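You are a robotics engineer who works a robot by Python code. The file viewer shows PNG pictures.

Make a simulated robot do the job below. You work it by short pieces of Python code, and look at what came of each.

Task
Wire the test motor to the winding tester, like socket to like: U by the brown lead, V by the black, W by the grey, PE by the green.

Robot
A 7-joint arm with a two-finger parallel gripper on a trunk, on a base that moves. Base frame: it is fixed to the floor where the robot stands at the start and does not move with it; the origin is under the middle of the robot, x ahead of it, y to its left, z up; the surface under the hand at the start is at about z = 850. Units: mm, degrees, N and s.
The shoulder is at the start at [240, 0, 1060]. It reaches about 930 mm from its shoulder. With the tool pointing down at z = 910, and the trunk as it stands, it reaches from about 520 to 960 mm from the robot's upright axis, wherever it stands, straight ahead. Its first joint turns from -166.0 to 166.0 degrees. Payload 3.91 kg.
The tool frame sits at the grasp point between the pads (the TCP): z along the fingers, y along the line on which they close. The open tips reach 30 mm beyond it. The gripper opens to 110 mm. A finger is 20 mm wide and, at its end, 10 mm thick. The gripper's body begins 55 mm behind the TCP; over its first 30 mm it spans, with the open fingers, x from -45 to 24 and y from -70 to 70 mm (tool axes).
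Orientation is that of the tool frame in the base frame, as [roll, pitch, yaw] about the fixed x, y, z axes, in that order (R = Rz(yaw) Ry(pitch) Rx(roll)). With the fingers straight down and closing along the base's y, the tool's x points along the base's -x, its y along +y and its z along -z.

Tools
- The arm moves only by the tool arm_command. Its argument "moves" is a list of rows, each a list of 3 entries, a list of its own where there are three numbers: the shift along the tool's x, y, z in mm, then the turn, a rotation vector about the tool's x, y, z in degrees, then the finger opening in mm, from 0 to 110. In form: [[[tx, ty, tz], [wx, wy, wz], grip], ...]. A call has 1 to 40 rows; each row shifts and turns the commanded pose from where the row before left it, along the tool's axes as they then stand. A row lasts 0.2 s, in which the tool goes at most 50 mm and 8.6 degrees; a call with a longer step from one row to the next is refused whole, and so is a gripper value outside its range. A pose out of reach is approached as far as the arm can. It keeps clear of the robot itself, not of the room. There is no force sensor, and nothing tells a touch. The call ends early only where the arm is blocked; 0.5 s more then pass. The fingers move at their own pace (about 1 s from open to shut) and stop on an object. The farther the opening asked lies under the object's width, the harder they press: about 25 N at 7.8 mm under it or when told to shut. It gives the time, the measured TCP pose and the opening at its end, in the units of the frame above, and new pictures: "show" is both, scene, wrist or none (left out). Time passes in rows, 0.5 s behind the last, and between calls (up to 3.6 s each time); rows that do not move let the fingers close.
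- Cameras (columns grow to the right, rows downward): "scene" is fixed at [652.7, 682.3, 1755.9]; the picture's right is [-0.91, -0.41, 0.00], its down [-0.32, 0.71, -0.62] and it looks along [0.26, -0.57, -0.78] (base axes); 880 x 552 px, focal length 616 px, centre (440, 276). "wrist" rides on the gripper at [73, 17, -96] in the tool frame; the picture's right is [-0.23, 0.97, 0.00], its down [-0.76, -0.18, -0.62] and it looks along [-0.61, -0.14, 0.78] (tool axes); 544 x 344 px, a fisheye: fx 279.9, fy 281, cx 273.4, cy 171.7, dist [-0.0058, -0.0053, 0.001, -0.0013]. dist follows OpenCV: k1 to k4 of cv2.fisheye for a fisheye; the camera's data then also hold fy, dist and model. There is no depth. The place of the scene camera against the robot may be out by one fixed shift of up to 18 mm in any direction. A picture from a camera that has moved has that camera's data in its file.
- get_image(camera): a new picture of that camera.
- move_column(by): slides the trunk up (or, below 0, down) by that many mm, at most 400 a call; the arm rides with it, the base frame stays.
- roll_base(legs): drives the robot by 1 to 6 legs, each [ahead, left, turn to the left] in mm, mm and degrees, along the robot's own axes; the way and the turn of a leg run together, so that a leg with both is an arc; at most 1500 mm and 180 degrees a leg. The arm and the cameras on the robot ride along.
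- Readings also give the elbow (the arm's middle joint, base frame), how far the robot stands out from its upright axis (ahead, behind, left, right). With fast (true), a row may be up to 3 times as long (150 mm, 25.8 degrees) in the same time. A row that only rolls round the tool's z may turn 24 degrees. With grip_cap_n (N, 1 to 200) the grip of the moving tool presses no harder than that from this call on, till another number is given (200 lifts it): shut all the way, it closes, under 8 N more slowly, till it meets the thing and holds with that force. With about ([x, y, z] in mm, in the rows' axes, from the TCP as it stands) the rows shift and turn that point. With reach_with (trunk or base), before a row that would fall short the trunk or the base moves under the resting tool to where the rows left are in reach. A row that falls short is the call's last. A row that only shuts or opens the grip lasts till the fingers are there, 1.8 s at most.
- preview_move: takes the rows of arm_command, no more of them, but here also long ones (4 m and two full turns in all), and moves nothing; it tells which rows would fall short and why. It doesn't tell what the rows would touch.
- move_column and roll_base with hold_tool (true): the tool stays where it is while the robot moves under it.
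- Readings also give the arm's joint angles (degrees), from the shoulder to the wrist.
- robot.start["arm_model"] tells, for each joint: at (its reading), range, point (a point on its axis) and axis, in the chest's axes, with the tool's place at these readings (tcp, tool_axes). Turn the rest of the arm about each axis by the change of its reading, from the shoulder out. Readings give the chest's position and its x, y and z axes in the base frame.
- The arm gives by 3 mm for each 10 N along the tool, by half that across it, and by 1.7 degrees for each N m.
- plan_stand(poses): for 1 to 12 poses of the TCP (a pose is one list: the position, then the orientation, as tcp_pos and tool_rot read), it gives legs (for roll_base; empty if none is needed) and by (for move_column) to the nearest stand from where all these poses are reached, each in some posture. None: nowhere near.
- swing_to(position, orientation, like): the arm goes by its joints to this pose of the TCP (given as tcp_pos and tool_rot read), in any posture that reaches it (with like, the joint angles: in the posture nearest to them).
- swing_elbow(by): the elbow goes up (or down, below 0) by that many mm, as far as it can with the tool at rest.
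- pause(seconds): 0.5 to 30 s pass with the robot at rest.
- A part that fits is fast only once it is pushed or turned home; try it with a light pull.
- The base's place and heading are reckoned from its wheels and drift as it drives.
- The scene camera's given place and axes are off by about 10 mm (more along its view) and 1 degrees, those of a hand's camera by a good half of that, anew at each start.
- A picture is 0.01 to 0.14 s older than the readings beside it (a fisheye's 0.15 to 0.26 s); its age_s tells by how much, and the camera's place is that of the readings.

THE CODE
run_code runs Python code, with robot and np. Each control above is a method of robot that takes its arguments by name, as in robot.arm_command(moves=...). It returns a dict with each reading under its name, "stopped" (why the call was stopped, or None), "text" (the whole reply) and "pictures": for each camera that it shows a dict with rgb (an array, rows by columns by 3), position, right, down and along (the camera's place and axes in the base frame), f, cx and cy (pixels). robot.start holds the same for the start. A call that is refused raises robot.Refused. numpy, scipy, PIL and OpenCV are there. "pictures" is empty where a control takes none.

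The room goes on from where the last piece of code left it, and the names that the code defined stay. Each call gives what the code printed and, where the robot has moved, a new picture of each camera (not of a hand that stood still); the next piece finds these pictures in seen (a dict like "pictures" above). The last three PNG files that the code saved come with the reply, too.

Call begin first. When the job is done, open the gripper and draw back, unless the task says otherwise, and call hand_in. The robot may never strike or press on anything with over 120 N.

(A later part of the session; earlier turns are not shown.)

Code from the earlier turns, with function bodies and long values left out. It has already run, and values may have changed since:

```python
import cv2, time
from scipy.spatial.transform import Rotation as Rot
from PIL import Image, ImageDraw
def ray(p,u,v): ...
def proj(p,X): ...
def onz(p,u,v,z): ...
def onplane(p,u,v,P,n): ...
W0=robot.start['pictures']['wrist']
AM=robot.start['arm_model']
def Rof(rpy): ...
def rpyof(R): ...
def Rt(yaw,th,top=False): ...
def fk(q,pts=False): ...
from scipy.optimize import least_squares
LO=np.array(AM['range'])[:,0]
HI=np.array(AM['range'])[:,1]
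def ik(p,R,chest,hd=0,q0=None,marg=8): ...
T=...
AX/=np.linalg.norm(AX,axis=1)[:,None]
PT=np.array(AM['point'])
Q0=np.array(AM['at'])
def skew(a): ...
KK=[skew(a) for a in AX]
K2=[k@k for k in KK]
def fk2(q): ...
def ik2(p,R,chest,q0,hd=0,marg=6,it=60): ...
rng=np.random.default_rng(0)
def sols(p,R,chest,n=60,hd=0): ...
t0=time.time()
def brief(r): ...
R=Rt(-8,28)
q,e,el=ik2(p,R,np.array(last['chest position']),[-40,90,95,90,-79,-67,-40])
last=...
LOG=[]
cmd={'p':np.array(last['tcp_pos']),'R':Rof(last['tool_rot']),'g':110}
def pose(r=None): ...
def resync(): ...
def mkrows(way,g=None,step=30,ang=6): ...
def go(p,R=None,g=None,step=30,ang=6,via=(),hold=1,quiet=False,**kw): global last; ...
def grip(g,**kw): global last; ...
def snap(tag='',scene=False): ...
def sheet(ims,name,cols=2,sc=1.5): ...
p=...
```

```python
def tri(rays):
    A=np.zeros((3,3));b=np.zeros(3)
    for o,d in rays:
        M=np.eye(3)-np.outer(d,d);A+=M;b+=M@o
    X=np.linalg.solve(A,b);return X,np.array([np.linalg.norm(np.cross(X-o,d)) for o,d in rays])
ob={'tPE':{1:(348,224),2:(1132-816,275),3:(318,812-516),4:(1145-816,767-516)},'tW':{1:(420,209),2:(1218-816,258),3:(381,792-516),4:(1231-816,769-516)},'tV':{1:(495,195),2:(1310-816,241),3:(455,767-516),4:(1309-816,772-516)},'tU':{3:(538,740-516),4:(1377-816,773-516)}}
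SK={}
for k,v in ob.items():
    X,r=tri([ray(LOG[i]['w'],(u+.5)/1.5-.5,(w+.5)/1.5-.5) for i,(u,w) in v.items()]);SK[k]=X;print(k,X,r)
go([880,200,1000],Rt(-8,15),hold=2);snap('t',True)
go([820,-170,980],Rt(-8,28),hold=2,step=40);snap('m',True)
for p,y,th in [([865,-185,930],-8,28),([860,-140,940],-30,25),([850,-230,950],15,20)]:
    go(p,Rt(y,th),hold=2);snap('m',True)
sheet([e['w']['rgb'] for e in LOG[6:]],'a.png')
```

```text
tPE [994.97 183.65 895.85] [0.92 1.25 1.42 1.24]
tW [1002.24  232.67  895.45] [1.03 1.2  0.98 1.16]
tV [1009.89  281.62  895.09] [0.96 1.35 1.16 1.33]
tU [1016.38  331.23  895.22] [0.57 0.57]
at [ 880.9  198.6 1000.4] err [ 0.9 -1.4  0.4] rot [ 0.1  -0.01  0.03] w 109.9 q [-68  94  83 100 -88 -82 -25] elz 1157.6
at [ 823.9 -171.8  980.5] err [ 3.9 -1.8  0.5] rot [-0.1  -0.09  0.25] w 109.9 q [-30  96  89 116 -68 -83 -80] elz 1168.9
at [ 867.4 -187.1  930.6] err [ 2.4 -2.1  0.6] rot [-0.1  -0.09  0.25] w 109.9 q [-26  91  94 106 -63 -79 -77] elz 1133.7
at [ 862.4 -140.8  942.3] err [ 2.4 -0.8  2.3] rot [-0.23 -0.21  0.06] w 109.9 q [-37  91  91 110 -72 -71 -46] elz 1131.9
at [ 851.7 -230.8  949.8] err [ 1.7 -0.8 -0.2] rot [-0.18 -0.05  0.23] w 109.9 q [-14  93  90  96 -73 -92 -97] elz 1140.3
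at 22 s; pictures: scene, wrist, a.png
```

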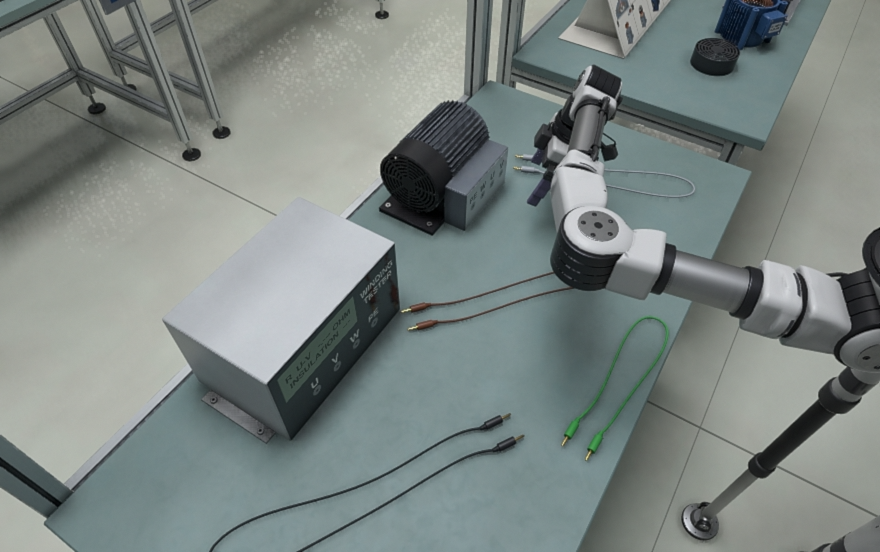

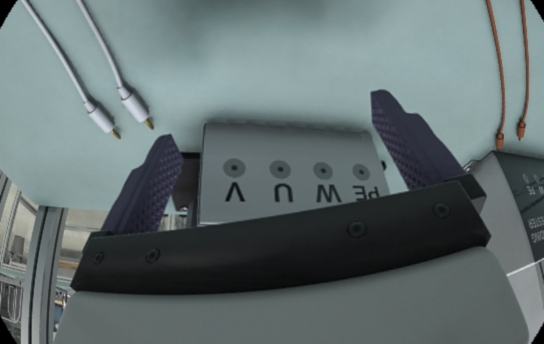

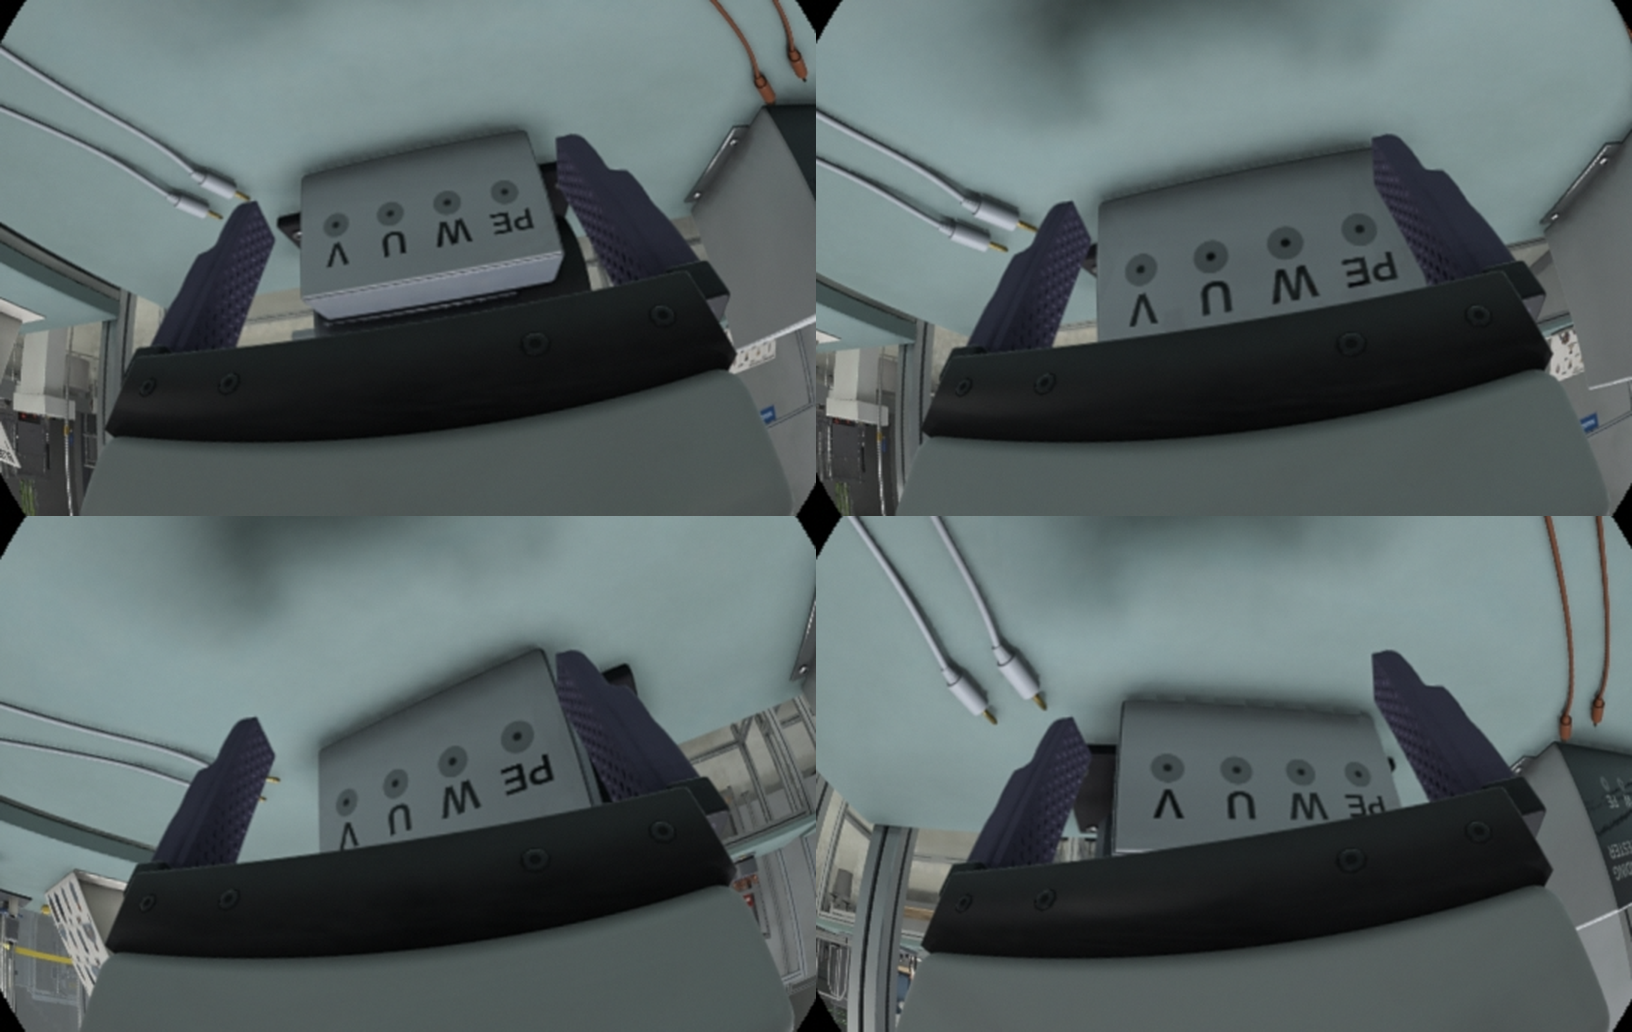

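```python
from scipy.ndimage import map_coordinates, gaussian_filter
ob={'mV':{6:(335,225),7:(1141-816,269),8:(346,803-516),9:(1167-816,768-516)},'mU':{6:(390,214),7:(1210-816,256),8:(396,784-516),9:(1237-816,770-516)},'mW':{6:(447,202),7:(1285-816,242),8:(452,762-516),9:(1300-816,772-516)},'mPE':{6:(504,191),7:(1359-816,229),8:(517,737-516),9:(1358-816,774-516)}}
for k,v in ob.items():
    X,r=tri([ray(LOG[i]['w'],(u+.5)/1.5-.5,(w+.5)/1.5-.5) for i,(u,w) in v.items()]);SK[k]=X;print(k,X,r)
FY={'t':-8.5,'m':-8.5}
def axes(yaw):
    y=np.radians(yaw);return np.array([np.cos(y),np.sin(y),0]),np.array([-np.sin(y),np.cos(y),0]),np.array([0,0,1.])
def rect(w,C,a,b,ha,hb,res):
    A,B=np.meshgrid(np.arange(-ha,ha+1e-6,res),np.arange(-hb,hb+1e-6,res))
    uv=proj(w,C+A[...,None]*a+B[...,None]*b).astype(np.float32)
    return cv2.remap(w['rgb'],uv[...,0],uv[...,1],cv2.INTER_CUBIC)
def findsock(w,k,C=None,RR=9.0,srch=6):
    C=SK[k] if C is None else C
    f,l,z=axes(FY[k[0]]);res=.2;h=11.6
    I=rect(w,C,-l,-z,h+srch,h+srch,res).astype(np.float32).mean(2)
    A,B=np.meshgrid(np.arange(-h,h+1e-6,res),np.arange(-h,h+1e-6,res));r=np.hypot(A,B)
    Tm=np.where(r<2.2,-.3,np.where(r<RR,1,0)) if k[0]=='t' else np.where(r<2.2,-1,np.where(r<RR,.4,1))
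    Tm=gaussian_filter(Tm.astype(np.float32),3)
    M=cv2.matchTemplate(I,Tm,cv2.TM_CCOEFF_NORMED);j,i=np.unravel_index(M.argmax(),M.shape);sc=M[j,i]
    di=dj=0
    if 0<i<M.shape[1]-1 and 0<j<M.shape[0]-1:
        di=.5*(M[j,i-1]-M[j,i+1])/(M[j,i-1]-2*sc+M[j,i+1]);dj=.5*(M[j-1,i]-M[j+1,i])/(M[j-1,i]-2*sc+M[j+1,i])
    X=C-l*((i+di)*res-srch)-z*((j+dj)*res-srch)
    return proj(w,X),sc,X
OBS=[]
for i,e in enumerate(LOG):
    for k in SK:
        if k[0]!=e['tag']: continue
        uv,sc,X=findsock(e['w'],k)
        print(i,k,uv,round(float(sc),2),X-SK[k])
        if sc>.85: OBS.append((i,k,uv))
for e in LOG[:4]: print(e['R'].T@(e['w']['position']-e['p']),(e['R'].T@np.stack([e['w'][k] for k in('right','down','along')],1)).T.ravel().round(4).tolist())
f,l,z=axes(-8.5)
sheet([rect(LOG[2]['w'],SK['tW'],-l,-z,20,20,.1),rect(LOG[7]['w'],SK['mW'],-l,-z,20,20,.1)],'a.png')
```

```text
mV [ 933.88 -253.01  896.67] [1.31 1.44 0.8  1.21]
mU [ 939.15 -216.04  896.56] [1.02 0.8  0.62 0.83]
mW [ 944.21 -179.46  896.25] [1.2  1.22 0.92 1.01]
mPE [ 949.07 -142.6   896.34] [1.46 0.95 0.78 0.76]
0 tPE [336.15 106.85] 0.98 [ 0.11  0.75 -2.72]
0 tW [372.42 100.82] 0.74 [ 0.09  0.61 -2.32]
0 tV [407.26  95.51] 0.97 [ 0.3   2.03 -2.46]
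0 tU [438.62  91.24] 0.98 [ 0.28  1.9  -2.27]
1 tPE [231.63 149.09] 0.99 [-0.08 -0.53 -1.19]
1 tW [279.85 139.26] 0.99 [-0.05 -0.31 -1.07]
1 tV [329.84 129.62] 0.99 [ 0.03  0.18 -1.36]
1 tU [378.61 122.31] 0.55 [-0.01 -0.04  0.17]
2 tPE [210.1  182.53] 0.99 [-0.11 -0.77  0.57]
2 tW [267.64 171.65] 0.98 [-0.15 -1.    0.65]
2 tV [329.32 160.16] 0.98 [-0.14 -0.92  0.62]
2 tU [388.82 149.07] 0.62 [-0.24 -1.62  0.63]
3 tPE [211.81 197.19] 0.97 [-0.01 -0.04 -1.51]
3 tW [253.3  183.65] 0.99 [-0.01 -0.06 -1.19]
3 tV [302.86 167.28] 0.99 [ 0.    0.01 -1.19]
3 tU [358.6  148.77] 0.98 [ 0.    0.03 -0.97]
4 tPE [219.07 166.35] 0.99 [0.03 0.22 0.59]
4 tW [276.07 167.91] 0.99 [0.02 0.14 0.57]
4 tV [328.62 169.47] 0.99 [0.09 0.63 0.28]
4 tU [373.97 170.83] 0.99 [0.02 0.16 0.26]
5 tPE [291.52 150.56] 0.98 [-0.12 -0.79 -2.06]
5 tW [340.56 141.48] 0.99 [-0.08 -0.53 -1.77]
5 tV [383.64 130.68] 0.47 [-0.44 -2.97 -6.  ]
5 tU [430.83 125.71] 0.77 [ 0.04  0.29 -1.5 ]
6 mV [223.49 149.47] 0.98 [-0.05 -0.31 -1.76]
6 mU [259.71 141.96] 0.98 [-0.07 -0.45 -1.72]
6 mW [297.63 134.58] 0.99 [-0.03 -0.19 -1.35]
6 mPE [335.89 127.47] 0.98 [-0.03 -0.19 -1.31]
7 mV [216.1 179.2] 0.99 [ 0.16  1.1  -0.41]
7 mU [262.74 170.7 ] 0.99 [ 0.13  0.85 -0.23]
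7 mW [312.41 161.49] 0.99 [0.16 1.1  0.04]
7 mPE [361.93 152.25] 0.99 [ 0.16  1.07 -0.07]
8 mV [230.47 190.44] 0.98 [-0.11 -0.72 -0.27]
8 mU [263.1  177.87] 0.98 [-0.13 -0.86 -0.2 ]
8 mW [301.32 163.21] 0.99 [-0.06 -0.39  0.24]
8 mPE [344.39 146.66] 0.99 [-0.03 -0.2   0.41]
9 mV [233.89 167.44] 0.99 [-0.05 -0.31  1.03]
9 mU [279.95 168.89] 0.99 [-0.1  -0.65  0.75]
9 mW [322.75 170.29] 0.99 [-0.09 -0.59  0.76]
9 mPE [360.91 171.63] 0.98 [-0.14 -0.91  0.58]
[ 72.22  16.71 -97.46] [-0.2292, 0.9734, -0.0013, -0.7612, -0.18, -0.6232, -0.6067, -0.1418, 0.7821]
[ 73.67  15.35 -97.18] [-0.2241, 0.9746, 0.0006, -0.7608, -0.1745, -0.6251, -0.6091, -0.1404, 0.7806]
[ 72.86  14.96 -96.75] [-0.2261, 0.9742, 0.0006, -0.7615, -0.1764, -0.6237, -0.6074, -0.1416, 0.7817]
[ 72.14  16.56 -97.58] [-0.2275, 0.9739, -0.001, -0.7604, -0.1783, -0.6245, -0.6083, -0.1412, 0.781]
at 22 s; pictures: a.png
```

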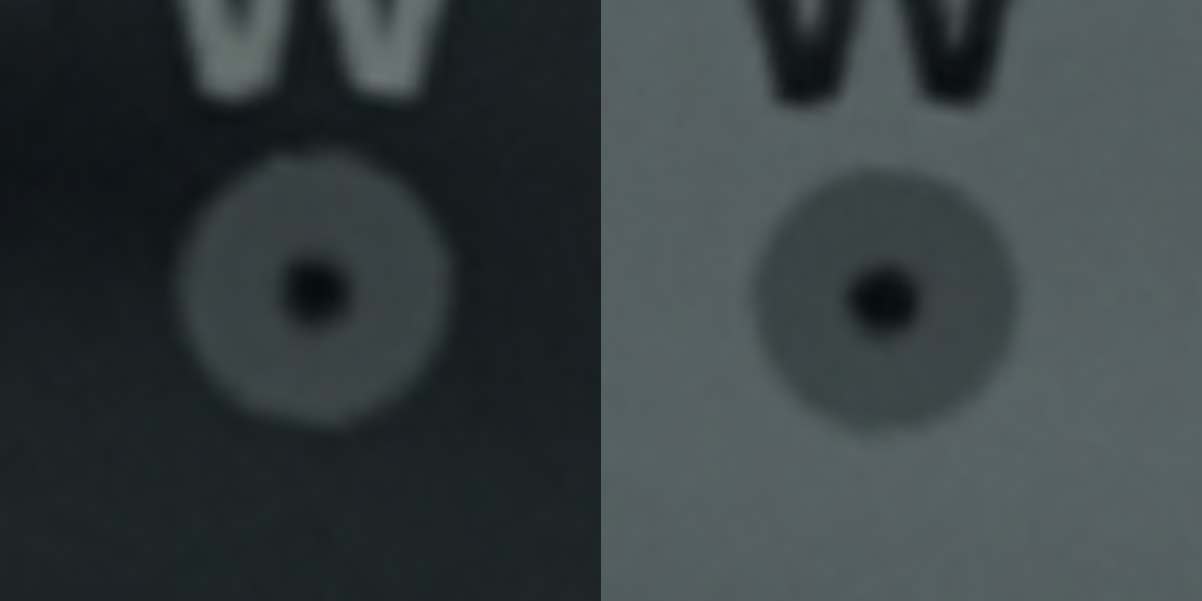

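```python
def camR(w): 
    M=np.stack([w[k] for k in('right','down','along')],1);U,_,Vt=np.linalg.svd(M);return U@Vt
HEp=np.mean([e['R'].T@(e['w']['position']-e['p']) for e in LOG],0)
HER=Rot.from_matrix([e['R'].T@camR(e['w']) for e in LOG]).mean().as_matrix()
print(HEp,np.std([e['R'].T@(e['w']['position']-e['p']) for e in LOG],0))
def mkcam(w,pos,Rc):
    c=dict(w);c.update(position=pos,right=Rc[:,0],down=Rc[:,1],along=Rc[:,2]);return c
def toolpose(e,mode):
    Rc=camR(e['w'])@HER.T;pc=e['w']['position']-Rc@HEp
    if mode=='cam':return pc,Rc
    if mode=='read':return e['p'],e['R']
    return (pc+e['p'])/2,Rot.from_matrix([Rc,e['R']]).mean().as_matrix()
def cam_of(e,d,mode):
    p,R=toolpose(e,mode)
    return mkcam(e['w'],p+R@(HEp+d[:3]),R@Rot.from_rotvec(np.radians(d[3:6])).as_matrix()@HER)
keys=list(SK)
for mode in ['cam','read','avg']:
    def F(x):
        cams={i:cam_of(LOG[i],x[:6],mode) for i in set(o[0] for o in OBS)}
        r=[proj(cams[i],x[6+3*keys.index(k):9+3*keys.index(k)])-uv for i,k,uv in OBS]
        return np.r_[np.ravel(r),x[:3]/5*.5,x[3:6]/.6*.5]
    r=least_squares(F,np.r_[np.zeros(6),np.ravel([SK[k] for k in keys])])
    print(mode,np.sqrt(np.mean(r.fun[:-6]**2)),r.x[:6],np.sqrt(np.diag(np.linalg.inv(r.jac.T@r.jac)))[:6]*.5)
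    X=r.x[6:].reshape(-1,3);print(X,np.linalg.norm(np.diff(X,axis=0),axis=1))
go([800,-100,1000],Rt(-8,0),hold=2)
FI=[]
for g in [110,60,30,12,0]:
    grip(g);last=robot.pause(seconds=.5);FI.append(snap('f',True))
sheet([e['w']['rgb'] for e in FI[1:]],'a.png')
```

```text
[ 72.42  16.64 -97.24] [0.68 1.06 0.33]
cam 0.5767573210274777 [ 2.39  2.28  2.43 -0.03 -0.96 -0.18] [1.72 1.   2.02 0.14 0.18 0.2 ]
[[ 995.34  186.49  896.39]
 [1002.63  235.24  896.  ]
 [1009.31  284.54  896.09]
 [1015.71  334.26  896.11]
 [ 935.29 -250.27  896.5 ]
 [ 939.95 -213.31  896.65]
 [ 944.68 -176.48  896.72]
 [ 949.27 -139.76  896.83]] [ 49.29  49.75  50.12 590.03  37.25  37.14  37.01]
read 0.6480774108445518 [ 3.23  3.67 -5.76  0.41 -1.46 -0.02] [1.74 1.04 2.06 0.15 0.18 0.2 ]
[[ 996.03  184.67  903.47]
 [1004.2   234.17  902.64]
 [1010.07  284.83  902.96]
 [1017.05  334.49  902.19]
 [ 934.63 -252.59  904.12]
 [ 940.41 -215.26  903.63]
 [ 946.31 -177.77  903.04]
 [ 952.02 -140.08  902.51]] [ 50.17  51.    50.16 592.84  37.77  37.96  38.12]
avg 0.44404986227200105 [ 2.71  2.84 -1.39  0.18 -1.2  -0.11] [1.73 1.02 2.04 0.14 0.18 0.2 ]
[[ 995.76  185.59  899.72]
 [1003.44  234.69  899.13]
 [1009.69  284.64  899.35]
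 [1016.37  334.3   898.97]
 [ 935.01 -251.42  900.13]
 [ 940.21 -214.31  899.96]
 [ 945.5  -177.17  899.71]
 [ 950.64 -139.99  899.5 ]] [ 49.71  50.34  50.11 591.34  37.48  37.51  37.53]
at [ 801.  -101.3  998.9] err [ 1.  -1.3 -1.1] rot [ 0.09 -0.11  0.3 ] w 109.9 q [-34  92  80 106 -95 -99 -64] elz 1141.3
grip 109.9 None
grip 59.7 None
grip 29.4 None
grip 11.8 None
grip 0.2 None
at 30 s; pictures: scene, wrist, a.png
```

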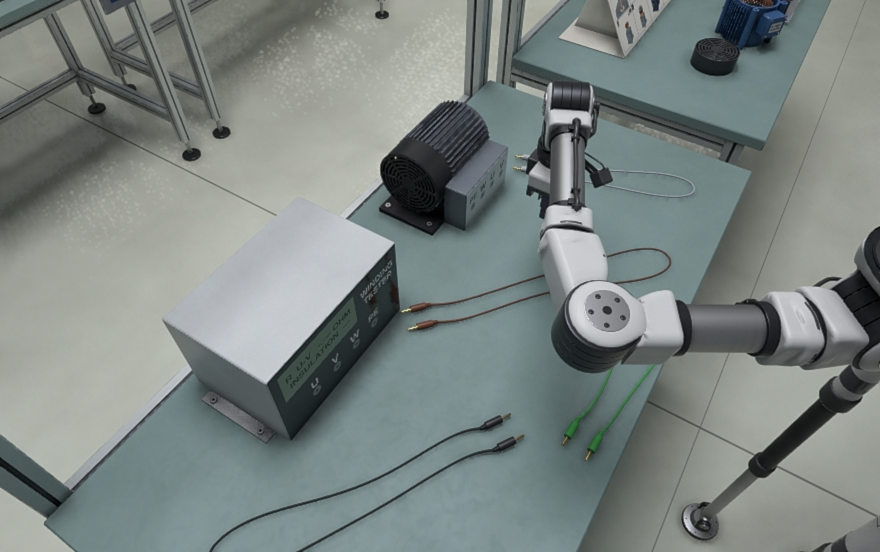

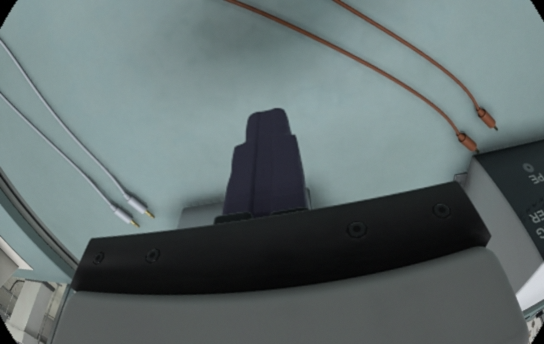

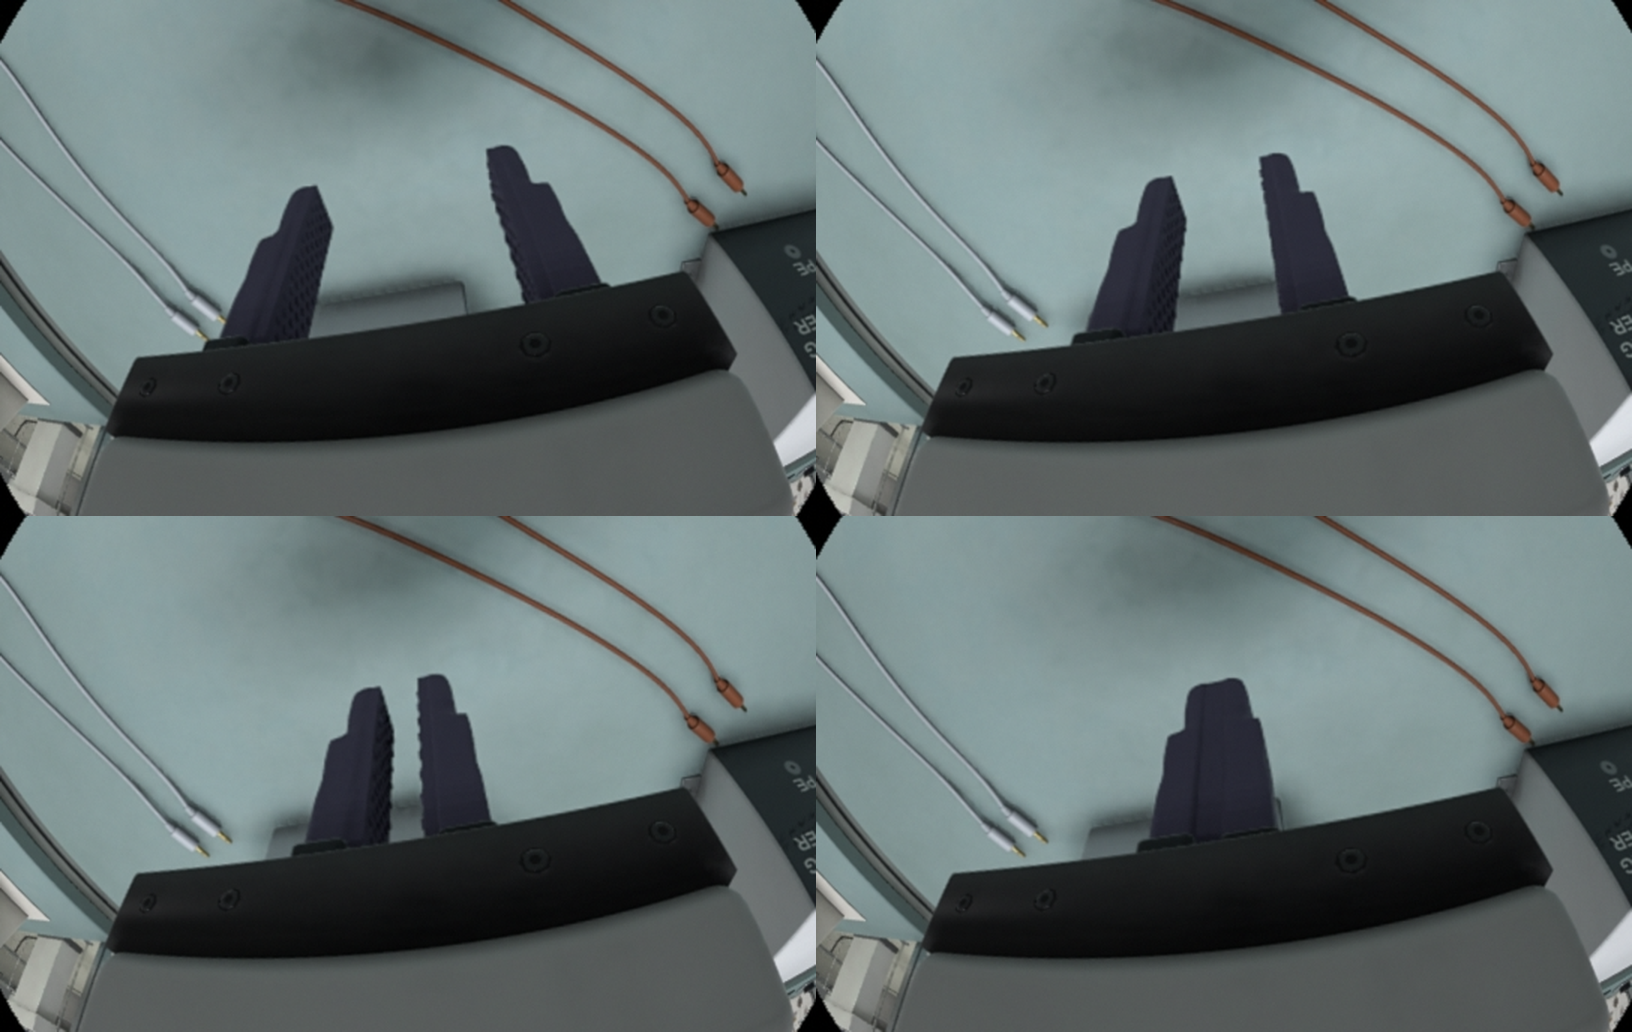

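```python
def zoom(rgb,box,sc,gam=1,grid=10,pts=(),lines=()):
    a=(255*(rgb/255.)**gam).astype(np.uint8)
    x0,y0,x1,y1=[int(v) for v in box];I=Image.fromarray(a).crop((x0,y0,x1,y1)).resize(((x1-x0)*sc,(y1-y0)*sc),Image.BICUBIC);D=ImageDraw.Draw(I)
    t=lambda u,v:((u-x0+.5)*sc,(v-y0+.5)*sc)
    if grid:
        for u in range(-(-x0//grid)*grid,x1,grid): D.line([t(u,y0-.5),(t(u,0)[0],6)],fill='yellow');D.text((t(u,0)[0]-8,7),str(u),fill='yellow')
        for v in range(-(-y0//grid)*grid,y1,grid): D.line([t(x0-.5,v),(6,t(0,v)[1])],fill='yellow');D.text((8,t(0,v)[1]-5),str(v),fill='yellow')
    for L,c in lines: D.line([t(*q) for q in L],fill=c)
    for (u,v),c in pts:
        x,y=t(u,v);D.line([x-4,y,x+4,y],fill=c);D.line([x,y-4,x,y+4],fill=c)
    return np.array(I)
dHE=r.x[:6].copy()
def toolcam(d=None):
    d=dHE if d is None else d
    return mkcam(W0,HEp+d[:3],Rot.from_rotvec(np.radians(d[3:6])).as_matrix()@HER)
tc=toolcam()
ims=[]
for e in [FI[0],FI[1],FI[3]]:
    g=e['g'];L=[]
    for s in(-1,1):
        L.append((proj(tc,[[10,s*g/2,0],[10,s*g/2,30],[-10,s*g/2,30],[-10,s*g/2,0]]),'red'))
    ims.append(zoom(e['w']['rgb'],(140,75,420,205),5,.6,lines=L))
sheet(ims,'a.png',1,1)
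for th in(20,25,30,35):
    c,s=np.cos(np.radians(th)),np.sin(np.radians(th))
    print(th,proj(tc,[np.array([0,0,25])+d*np.array([-c,0,s]) for d in(0,15,35,50)]).tolist())
```

```text
20 [[268.8433520035575, 134.31543926968865], [274.8090120470842, 150.16099784334392], [281.4423887305679, 167.85363665059097], [285.61959298413103, 179.03516405454286]]
25 [[268.8433520035575, 134.31543926968865], [274.59794482661886, 148.21689726543738], [280.9442155965146, 163.6074972555547], [284.91819565017823, 173.27710278201963]]
30 [[268.8433520035575, 134.31543926968865], [274.34842303370766, 146.1920196740217], [280.3770817641289, 159.2449722763063], [284.13438442404333, 167.40496818787568]]
35 [[268.8433520035575, 134.31543926968865], [274.06230689953514, 144.0990713480146], [279.74459981247435, 154.7861221274672], [283.27244332145347, 161.43950806970835]]
at 30 s; pictures: a.png
```

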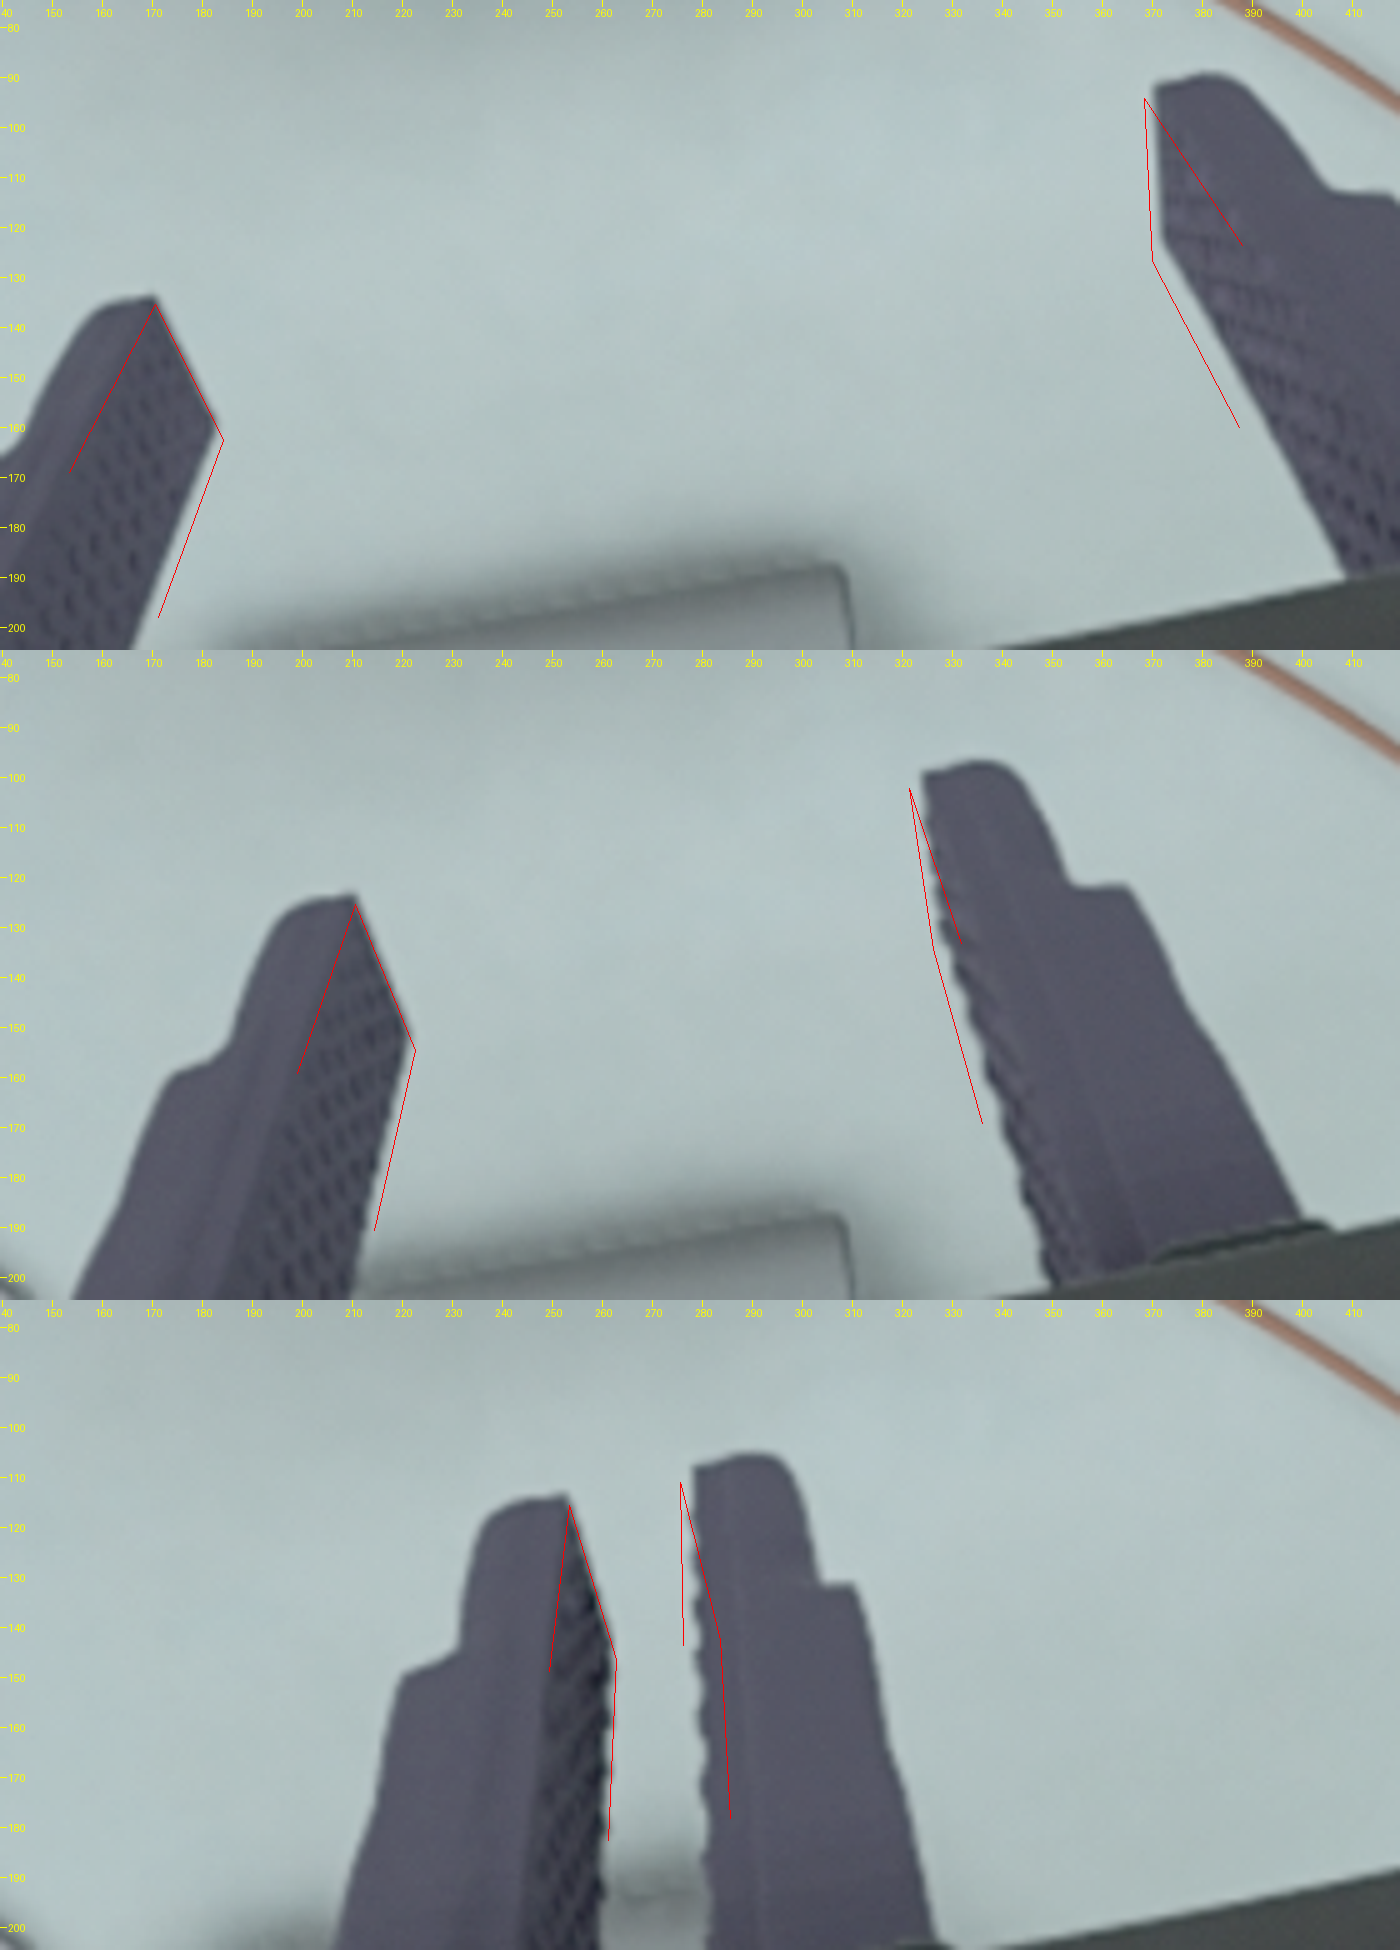

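```python
FO=[(109.9,-1,10,170.6,133.5),(109.9,-1,-10,182.8,159.7),(109.9,1,10,370.3,91.5),(109.9,1,-10,371.8,122.5),(59.7,-1,10,210.6,123.2),(59.7,-1,-10,221.5,152),(59.7,1,10,323.8,98.8),(11.8,-1,10,253.2,113.3),(11.8,1,10,278,107.5)]
ORD={'t':['tPE','tW','tV','tU'],'m':['mV','mU','mW','mPE']}
def socks(x):
    o={}
    for j,d in enumerate('tm'):
        c=x[5*j:5*j+3];f,l,z=axes(x[5*j+3])
        for i,k in enumerate(ORD[d]): o[k]=c+l*(i-1.5)*x[5*j+4]
    return o
views=sorted(set(o[0] for o in OBS));TP={i:toolpose(LOG[i],'avg') for i in views}
def F(x):
    d=x[:6];S=socks(x[6:16]);fg=x[16:19];pn=x[19:].reshape(-1,6);cams={}
    for n,i in enumerate(views):
        p,R=TP[i];p=p+pn[n,:3];R=Rot.from_rotvec(np.radians(pn[n,3:])).as_matrix()@R
        cams[i]=mkcam(W0,p+R@(HEp+d[:3]),R@Rot.from_rotvec(np.radians(d[3:6])).as_matrix()@HER)
    r=np.ravel([proj(cams[i],S[k])-uv for i,k,uv in OBS])/.15
    tc=toolcam(d)
    r2=np.ravel([proj(tc,[np.sign(xx)*(10+fg[1]),s*(g/2+fg[0]),30+fg[2]])-[u,v] for g,s,xx,u,v in FO])/.6
    return np.r_[r,r2,d[:3]/5,d[3:]/.6,fg/.5,(pn/[.45,.45,.45,.09,.09,.09]).ravel()]
x0=np.r_[dHE,1006,260,899,-8,50,943,-196,900,-8,37.5,0,0,0,np.zeros(6*len(views))]
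r=least_squares(F,x0);sd=np.sqrt(np.diag(np.linalg.inv(r.jac.T@r.jac)))
print(r.x[:19]);print(sd[:19]);print(np.sqrt(np.mean(r.fun[:2*len(OBS)]**2)),r.fun[2*len(OBS):2*len(OBS)+18],r.x[19:].reshape(-1,6).std(0))
dHE=r.x[:6].copy();SK=socks(r.x[6:16]);FY={'t':r.x[9],'m':r.x[14]};print(SK)
def cam(e): return cam_of(e,dHE,'avg')
for nm,v in {'brA':{1:(272,156),2:(1042-816,192),4:(1077-816,662-516)},'brB':{1:(260,189),4:(1040-816,699-516)},'gyA':{6:(249,199),7:(1037-816,229),9:(1045-816,709-516)},'gyB':{6:(222,217),7:(1008-816,249),9:(996-816,724-516)}}.items():
    print(nm,tri([ray(cam(LOG[i]),(u+.5)/1.5-.5,(w+.5)/1.5-.5) for i,(u,w) in v.items()]))
grip(60)
go([870,100,960],Rt(20,15),hold=2);snap('p',True)
go([890,105,925],Rt(42,20),hold=2);snap('p',True)
sheet([e['w']['rgb'] for e in LOG[-2:]],'a.png',1,2.5)
```

```text
[  -0.03    1.7    -2.32   -0.04   -0.73   -0.01 1006.44  259.04  899.85   -7.98   49.75  942.75 -196.26  900.68   -7.83   37.27    0.6    -0.43
    0.13]
[0.49 0.38 0.75 0.09 0.14 0.14 0.72 0.39 0.69 0.2  0.15 0.76 0.37 0.66 0.22 0.16 0.19 0.14 0.49]
0.32364341520012674 [-0.73  0.08  0.76  0.34  0.23 -0.61  0.47  0.24 -0.38 -0.04  0.56 -0.87 -0.43  0.36 -0.08 -0.19 -0.6   0.73] [0.17 0.38 0.41 0.05 0.03 0.04]
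{'tPE': array([996.08, 185.13, 899.85]), 'tW': array([1002.99,  234.4 ,  899.85]), 'tV': array([1009.9 ,  283.68,  899.85]), 'tU': array([1016.8 ,  332.95,  899.85]), 'mV': array([ 935.13, -251.65,  900.68]), 'mU': array([ 940.21, -214.73,  900.68]), 'mW': array([ 945.29, -177.8 ,  900.68]), 'mPE': array([ 950.36, -140.87,  900.68])}
brA (array([954.81, 149.72, 855.78]), array([0.69, 0.73, 0.17]))
brB (array([982.36, 118.74, 855.89]), array([0.21, 0.21]))
gyA (array([ 931.68, -325.97,  857.55]), array([0.59, 0.31, 0.49]))
gyB (array([ 941.43, -363.74,  857.61]), array([0.86, 0.18, 0.83]))
grip 59.9 None
at [871.9  97.7 960.4] err [ 1.9 -2.3  0.4] rot [-0.02 -0.22 -0.03] w 59.9 q [-57  89  84 108 -76 -91 -70] elz 1121.4
at [889.1 103.3 926.8] err [-0.9 -1.7  1.8] rot [-0.21 -0.33  0.46] w 59.9 q [-53  86  88 105 -66 -94 -93] elz 1102.1
at 34 s; pictures: scene, wrist, a.png
```

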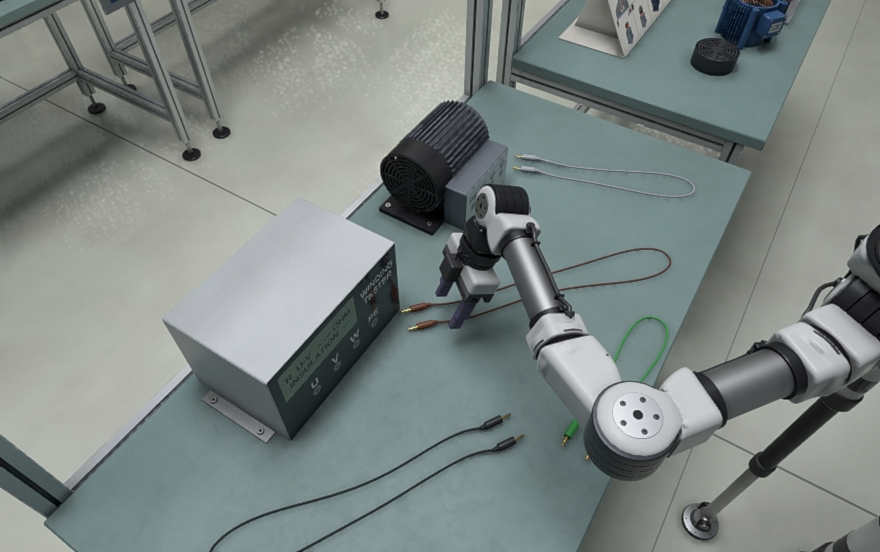

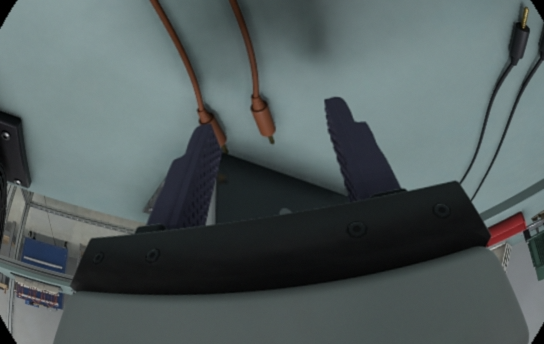

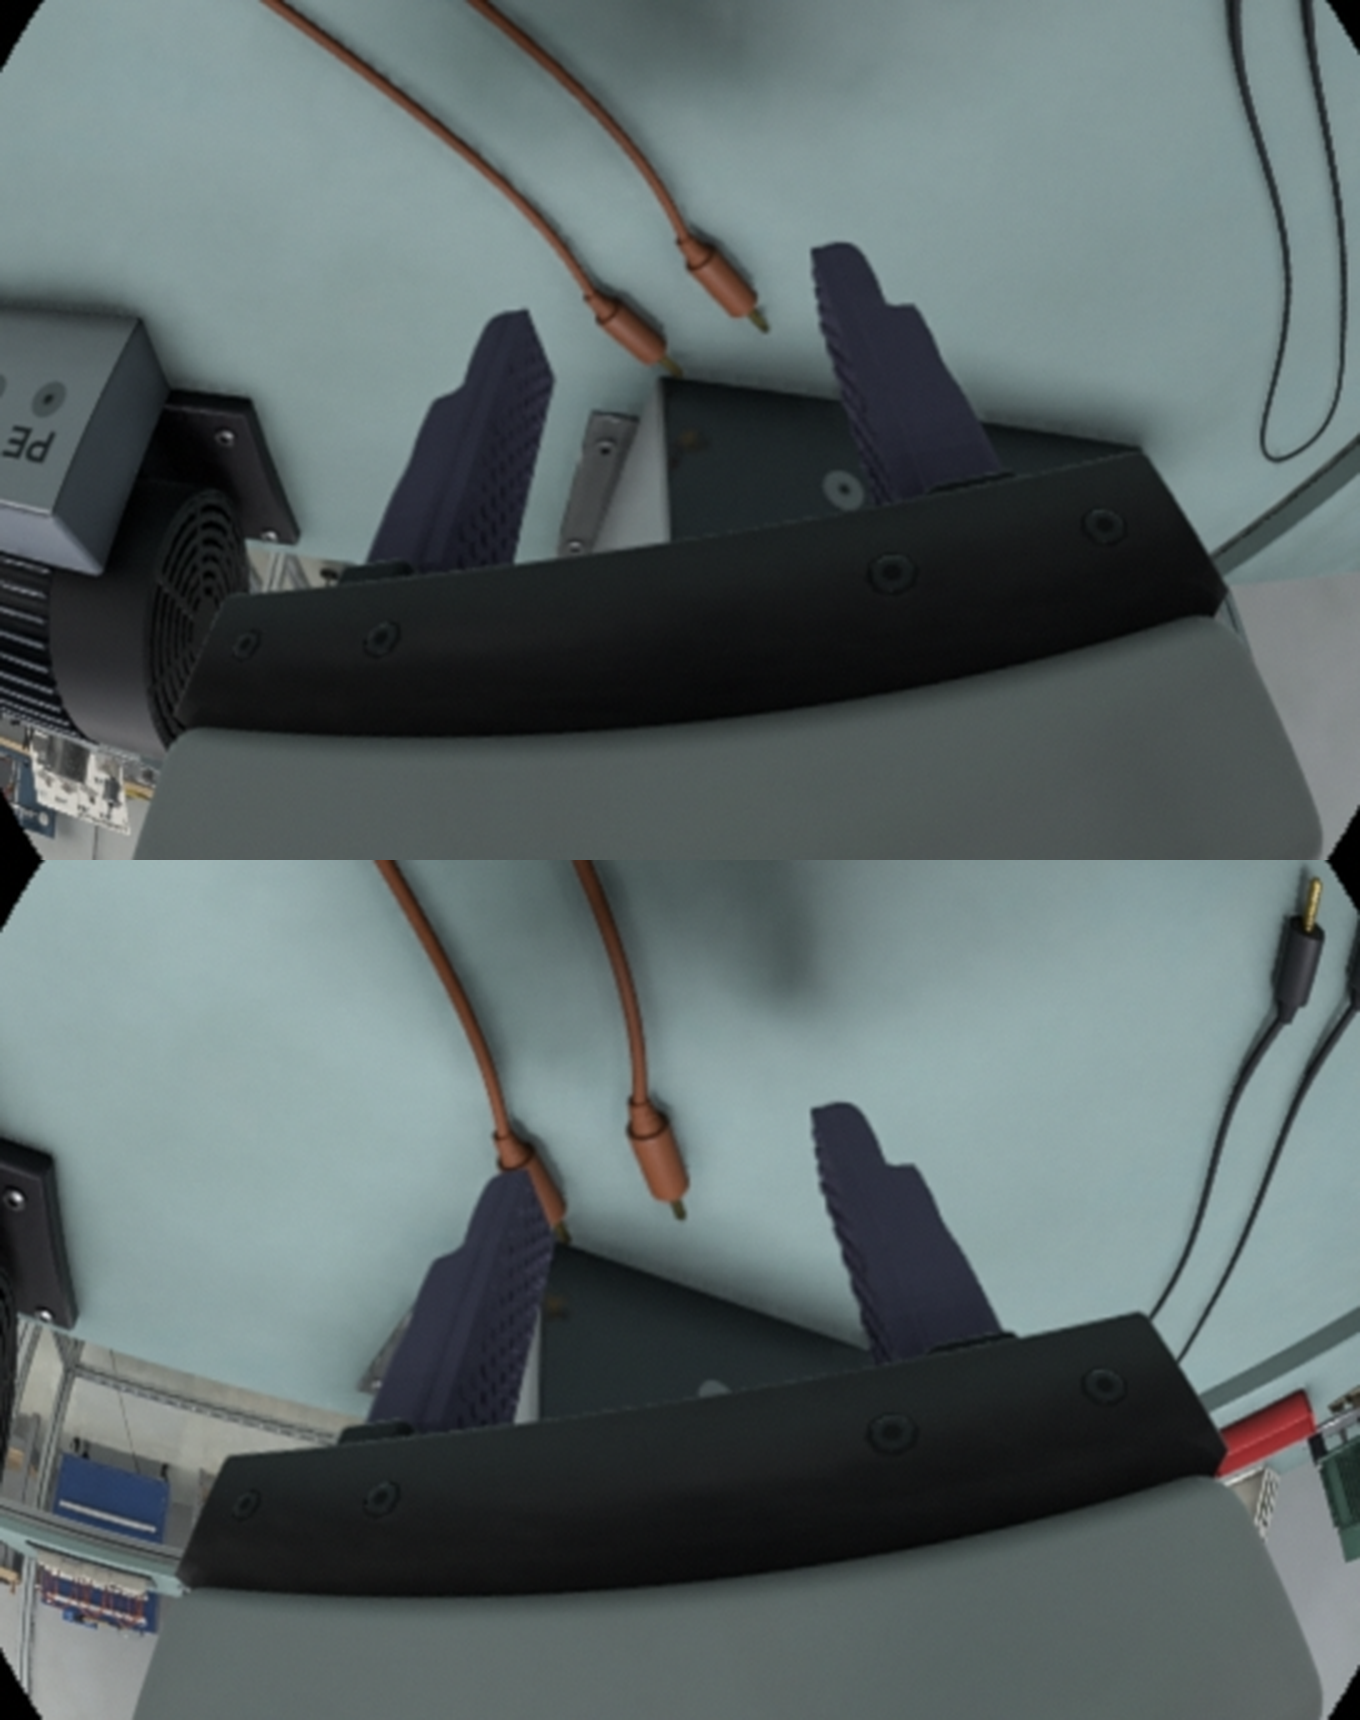

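```python
def topview(c,C,yaw,ha=50,hb=30,res=.125,gam=.7):
    f,l,z=axes(yaw);a=rect(c,np.array(C,float),f,-l,ha,hb,res);a=(255*(a/255.)**gam).astype(np.uint8)
    I=Image.fromarray(a);D=ImageDraw.Draw(I)
    for s in range(-ha//10*10,ha+1,10):
        x=(s+ha)/res;D.line([x,0,x,8],fill='yellow');D.text((x-5,9),str(s),fill='yellow');D.line([x,hb/res-3,x,hb/res+3],fill='red');D.line([x-3,hb/res,x+3,hb/res],fill='red')
    for s in range(-hb//10*10,hb+1,10):
        y=(hb-s)/res;D.line([0,y,8,y],fill='yellow');D.text((9,y-5),str(s),fill='yellow')
    return np.array(I)
f,l,z=axes(43);C=np.array([954.8,149.7,856.3])-f*30
sheet([topview(cam(LOG[i]),C,43,50,20) for i in(1,2,4,5,-2,-1)],'a.png',2,1)
```

```text
at 34 s; pictures: a.png
```

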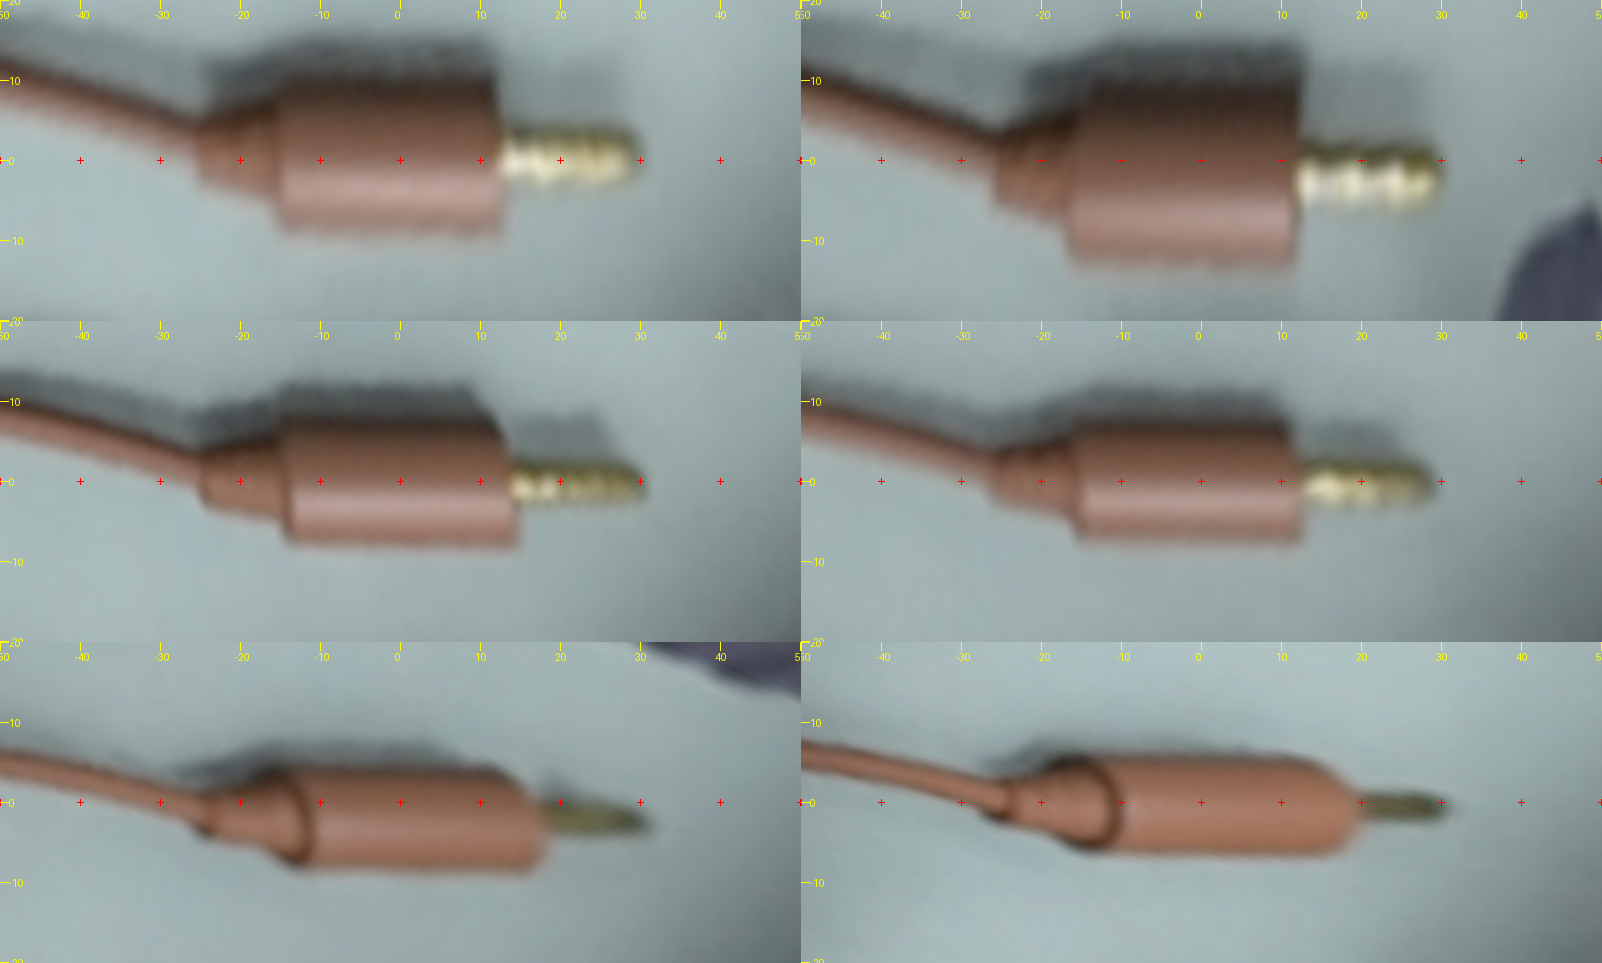

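```python
TH=27;ZT=850.3
def grasp_pose(C,yaw,clear=0.8,back=10,th=None):
    # C: point on the plug axis 30 mm behind the pin's tip
    R=Rt(yaw,TH if th is None else th);f,l,z=axes(yaw)
    corner=np.array([C[0],C[1],ZT+clear])-f*back
    return corner-R@np.array([9.6,0,30.1]),R
def sync(e):
    cmd['p'],cmd['R']=toolpose(e,'avg')
def look(tag='p',scene=False):
    e=snap(tag,scene);sync(e);return e
sync(LOG[-1])
PC=C.copy();PY=42.5
p,R=grasp_pose(PC,PY)
go(p+[0,0,20],R,g=28,hold=4,step=15);e=look(scene=True)
sheet([topview(cam(e),PC,PY,50,20)],'a.png',1,1.5)
```

```text
at [922.3 119.7 901.4] err [ 0.58  0.67 -0.88] rot [ 0.13  0.25 -0.06] w 27.7 q [-51  85  92 100 -58 -90 -92] elz 1095.1
at 36 s; pictures: scene, wrist, a.png
```

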